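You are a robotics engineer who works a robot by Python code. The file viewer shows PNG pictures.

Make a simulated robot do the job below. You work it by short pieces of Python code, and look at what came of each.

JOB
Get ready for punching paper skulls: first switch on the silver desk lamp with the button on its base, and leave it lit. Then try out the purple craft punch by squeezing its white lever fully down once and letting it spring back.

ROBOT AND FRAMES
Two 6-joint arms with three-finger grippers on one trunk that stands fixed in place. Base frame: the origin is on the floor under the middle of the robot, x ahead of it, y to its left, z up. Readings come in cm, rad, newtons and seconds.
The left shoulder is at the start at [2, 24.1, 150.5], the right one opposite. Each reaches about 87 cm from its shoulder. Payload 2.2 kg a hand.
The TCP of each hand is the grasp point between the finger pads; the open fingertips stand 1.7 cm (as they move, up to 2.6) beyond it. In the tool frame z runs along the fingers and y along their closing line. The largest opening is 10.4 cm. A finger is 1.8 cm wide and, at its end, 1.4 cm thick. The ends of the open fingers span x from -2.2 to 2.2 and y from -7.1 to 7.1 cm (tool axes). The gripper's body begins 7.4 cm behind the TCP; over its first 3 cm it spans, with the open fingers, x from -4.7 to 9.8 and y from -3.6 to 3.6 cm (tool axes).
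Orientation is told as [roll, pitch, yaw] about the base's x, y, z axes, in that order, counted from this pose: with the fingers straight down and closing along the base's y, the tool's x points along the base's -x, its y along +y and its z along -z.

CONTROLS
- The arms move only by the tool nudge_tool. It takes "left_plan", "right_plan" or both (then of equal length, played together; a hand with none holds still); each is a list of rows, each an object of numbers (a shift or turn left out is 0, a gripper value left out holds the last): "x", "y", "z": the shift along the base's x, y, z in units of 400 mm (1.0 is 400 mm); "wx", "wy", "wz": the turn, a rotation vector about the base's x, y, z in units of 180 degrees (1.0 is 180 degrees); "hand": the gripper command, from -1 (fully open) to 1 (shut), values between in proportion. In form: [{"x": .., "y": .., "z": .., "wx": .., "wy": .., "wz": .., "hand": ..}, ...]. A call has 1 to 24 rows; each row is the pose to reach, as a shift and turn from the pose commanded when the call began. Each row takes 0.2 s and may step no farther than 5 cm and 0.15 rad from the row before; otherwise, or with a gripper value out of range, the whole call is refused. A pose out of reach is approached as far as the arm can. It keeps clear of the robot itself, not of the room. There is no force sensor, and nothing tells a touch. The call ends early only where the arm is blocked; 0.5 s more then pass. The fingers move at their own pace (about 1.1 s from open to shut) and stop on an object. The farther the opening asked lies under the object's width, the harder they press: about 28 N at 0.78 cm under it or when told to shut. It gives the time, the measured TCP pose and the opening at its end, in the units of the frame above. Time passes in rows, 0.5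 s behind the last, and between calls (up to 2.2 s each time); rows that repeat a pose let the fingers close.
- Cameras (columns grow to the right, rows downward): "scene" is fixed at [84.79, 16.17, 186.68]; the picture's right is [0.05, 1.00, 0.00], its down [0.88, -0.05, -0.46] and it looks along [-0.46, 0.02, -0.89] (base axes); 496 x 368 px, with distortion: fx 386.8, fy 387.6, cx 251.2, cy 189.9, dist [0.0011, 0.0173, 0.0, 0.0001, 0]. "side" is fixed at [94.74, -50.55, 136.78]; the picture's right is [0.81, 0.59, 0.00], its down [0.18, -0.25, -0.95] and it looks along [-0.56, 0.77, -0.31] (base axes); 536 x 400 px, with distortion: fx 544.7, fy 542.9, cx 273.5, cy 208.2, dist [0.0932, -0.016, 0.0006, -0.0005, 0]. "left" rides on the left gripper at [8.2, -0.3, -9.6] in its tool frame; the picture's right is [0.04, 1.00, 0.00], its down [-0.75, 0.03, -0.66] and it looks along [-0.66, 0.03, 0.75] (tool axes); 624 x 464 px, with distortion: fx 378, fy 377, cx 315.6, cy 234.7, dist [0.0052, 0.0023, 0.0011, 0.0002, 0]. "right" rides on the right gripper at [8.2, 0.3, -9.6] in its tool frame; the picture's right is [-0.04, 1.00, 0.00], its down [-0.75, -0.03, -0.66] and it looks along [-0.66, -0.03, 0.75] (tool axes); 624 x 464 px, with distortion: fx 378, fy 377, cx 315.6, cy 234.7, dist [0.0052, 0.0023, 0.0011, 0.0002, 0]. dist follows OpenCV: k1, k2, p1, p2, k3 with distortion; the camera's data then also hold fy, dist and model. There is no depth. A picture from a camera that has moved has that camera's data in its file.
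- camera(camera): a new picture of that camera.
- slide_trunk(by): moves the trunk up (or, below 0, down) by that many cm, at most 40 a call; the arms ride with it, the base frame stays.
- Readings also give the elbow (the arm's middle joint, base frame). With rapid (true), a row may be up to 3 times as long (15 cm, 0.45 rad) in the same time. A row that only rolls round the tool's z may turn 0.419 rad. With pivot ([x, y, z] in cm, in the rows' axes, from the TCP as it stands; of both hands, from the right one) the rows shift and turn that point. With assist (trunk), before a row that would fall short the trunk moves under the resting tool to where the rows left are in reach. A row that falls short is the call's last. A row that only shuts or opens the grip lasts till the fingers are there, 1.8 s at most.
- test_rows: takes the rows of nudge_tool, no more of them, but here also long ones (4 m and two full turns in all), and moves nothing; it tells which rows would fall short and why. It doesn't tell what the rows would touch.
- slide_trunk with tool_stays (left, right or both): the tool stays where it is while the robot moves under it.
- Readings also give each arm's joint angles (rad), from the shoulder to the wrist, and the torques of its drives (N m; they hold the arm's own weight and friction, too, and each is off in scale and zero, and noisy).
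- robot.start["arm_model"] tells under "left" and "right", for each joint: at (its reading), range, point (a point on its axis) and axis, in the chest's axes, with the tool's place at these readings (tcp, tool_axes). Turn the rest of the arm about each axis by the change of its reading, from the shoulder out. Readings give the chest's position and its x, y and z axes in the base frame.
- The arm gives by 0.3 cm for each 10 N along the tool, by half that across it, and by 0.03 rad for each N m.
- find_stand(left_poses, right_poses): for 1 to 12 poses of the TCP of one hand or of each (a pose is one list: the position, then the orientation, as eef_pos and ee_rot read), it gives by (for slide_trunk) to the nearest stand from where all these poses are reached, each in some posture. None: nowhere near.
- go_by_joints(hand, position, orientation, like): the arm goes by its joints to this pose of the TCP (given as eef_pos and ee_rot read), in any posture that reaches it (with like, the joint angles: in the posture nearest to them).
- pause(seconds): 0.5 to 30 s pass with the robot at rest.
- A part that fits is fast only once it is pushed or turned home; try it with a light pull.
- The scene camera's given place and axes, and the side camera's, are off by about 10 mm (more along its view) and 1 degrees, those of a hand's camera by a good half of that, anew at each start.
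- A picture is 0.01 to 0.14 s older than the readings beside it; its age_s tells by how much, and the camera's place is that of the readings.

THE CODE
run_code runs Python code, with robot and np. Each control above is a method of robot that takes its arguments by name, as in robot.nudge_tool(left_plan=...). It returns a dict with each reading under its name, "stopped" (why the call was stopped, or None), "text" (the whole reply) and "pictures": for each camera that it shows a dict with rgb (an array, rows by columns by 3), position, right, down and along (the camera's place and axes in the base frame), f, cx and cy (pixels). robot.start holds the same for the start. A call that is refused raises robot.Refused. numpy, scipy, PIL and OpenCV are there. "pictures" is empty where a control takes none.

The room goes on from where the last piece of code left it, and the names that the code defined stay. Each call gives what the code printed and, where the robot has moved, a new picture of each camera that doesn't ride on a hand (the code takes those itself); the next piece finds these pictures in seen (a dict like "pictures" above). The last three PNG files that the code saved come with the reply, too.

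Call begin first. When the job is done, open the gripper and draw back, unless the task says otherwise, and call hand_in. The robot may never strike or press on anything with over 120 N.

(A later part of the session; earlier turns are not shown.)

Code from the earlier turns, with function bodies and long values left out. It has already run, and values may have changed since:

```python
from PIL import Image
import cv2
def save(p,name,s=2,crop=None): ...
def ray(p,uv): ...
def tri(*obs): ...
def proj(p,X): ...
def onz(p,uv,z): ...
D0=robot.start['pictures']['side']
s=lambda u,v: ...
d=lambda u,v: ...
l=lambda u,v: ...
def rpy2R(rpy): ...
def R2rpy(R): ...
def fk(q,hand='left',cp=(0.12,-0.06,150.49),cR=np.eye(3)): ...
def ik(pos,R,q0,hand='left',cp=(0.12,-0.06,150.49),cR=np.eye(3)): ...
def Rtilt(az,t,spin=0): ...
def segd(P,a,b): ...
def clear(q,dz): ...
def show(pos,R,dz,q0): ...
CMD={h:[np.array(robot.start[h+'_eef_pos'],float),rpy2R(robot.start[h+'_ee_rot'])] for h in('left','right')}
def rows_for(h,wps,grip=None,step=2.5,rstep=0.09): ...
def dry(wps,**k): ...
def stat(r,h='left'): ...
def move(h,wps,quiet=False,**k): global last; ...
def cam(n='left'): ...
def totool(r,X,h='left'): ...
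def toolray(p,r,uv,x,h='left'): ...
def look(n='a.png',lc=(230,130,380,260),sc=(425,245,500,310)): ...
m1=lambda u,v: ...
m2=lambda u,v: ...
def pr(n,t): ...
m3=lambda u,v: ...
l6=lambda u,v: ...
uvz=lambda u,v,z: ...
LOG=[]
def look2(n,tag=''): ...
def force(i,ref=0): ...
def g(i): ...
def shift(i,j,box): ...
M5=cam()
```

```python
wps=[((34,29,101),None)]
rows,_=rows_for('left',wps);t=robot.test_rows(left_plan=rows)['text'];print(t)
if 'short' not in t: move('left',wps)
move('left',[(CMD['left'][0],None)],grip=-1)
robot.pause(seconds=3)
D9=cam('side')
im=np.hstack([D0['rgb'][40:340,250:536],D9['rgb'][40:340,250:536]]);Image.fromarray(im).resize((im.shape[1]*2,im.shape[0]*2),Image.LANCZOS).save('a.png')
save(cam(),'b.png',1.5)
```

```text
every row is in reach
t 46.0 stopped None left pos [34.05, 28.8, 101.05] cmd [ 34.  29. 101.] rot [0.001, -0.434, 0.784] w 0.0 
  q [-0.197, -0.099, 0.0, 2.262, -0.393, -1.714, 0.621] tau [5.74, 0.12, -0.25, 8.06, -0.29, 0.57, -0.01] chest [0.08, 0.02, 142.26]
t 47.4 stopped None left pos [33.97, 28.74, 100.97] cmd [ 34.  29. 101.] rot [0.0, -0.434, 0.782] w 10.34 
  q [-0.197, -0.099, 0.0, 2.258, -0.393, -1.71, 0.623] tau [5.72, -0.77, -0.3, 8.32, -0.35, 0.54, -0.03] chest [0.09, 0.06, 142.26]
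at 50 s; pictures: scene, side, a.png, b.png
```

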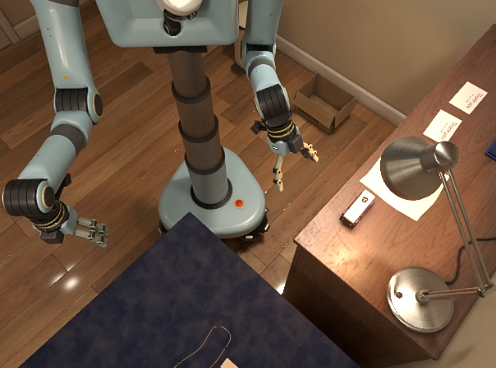

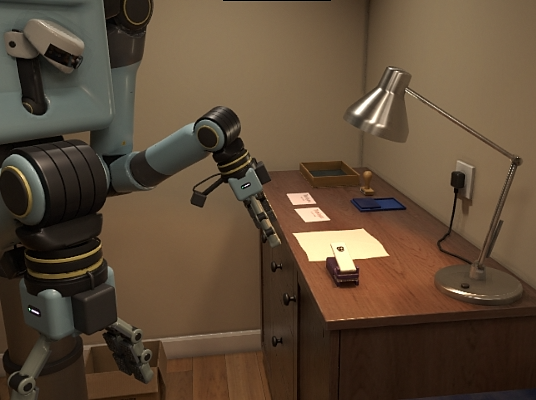

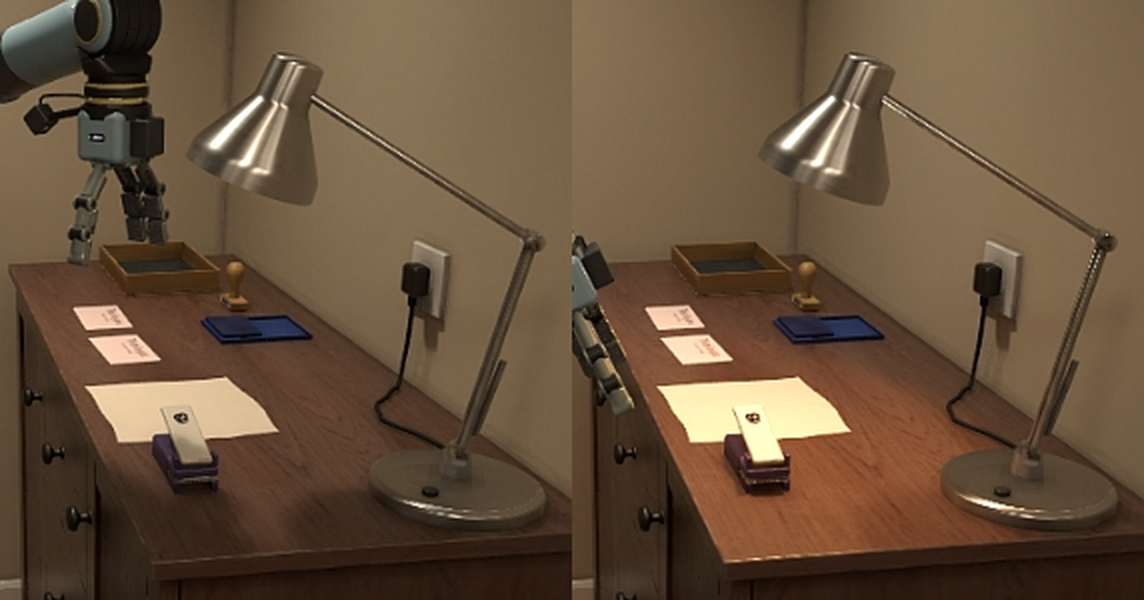

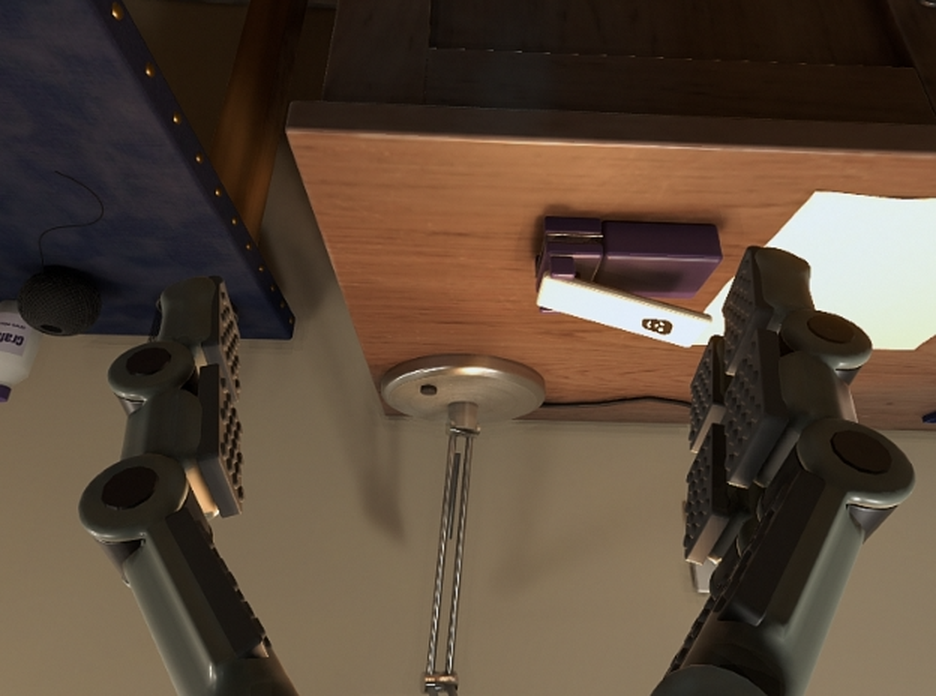

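Request:
hand_in()

```text
Handed in.
```

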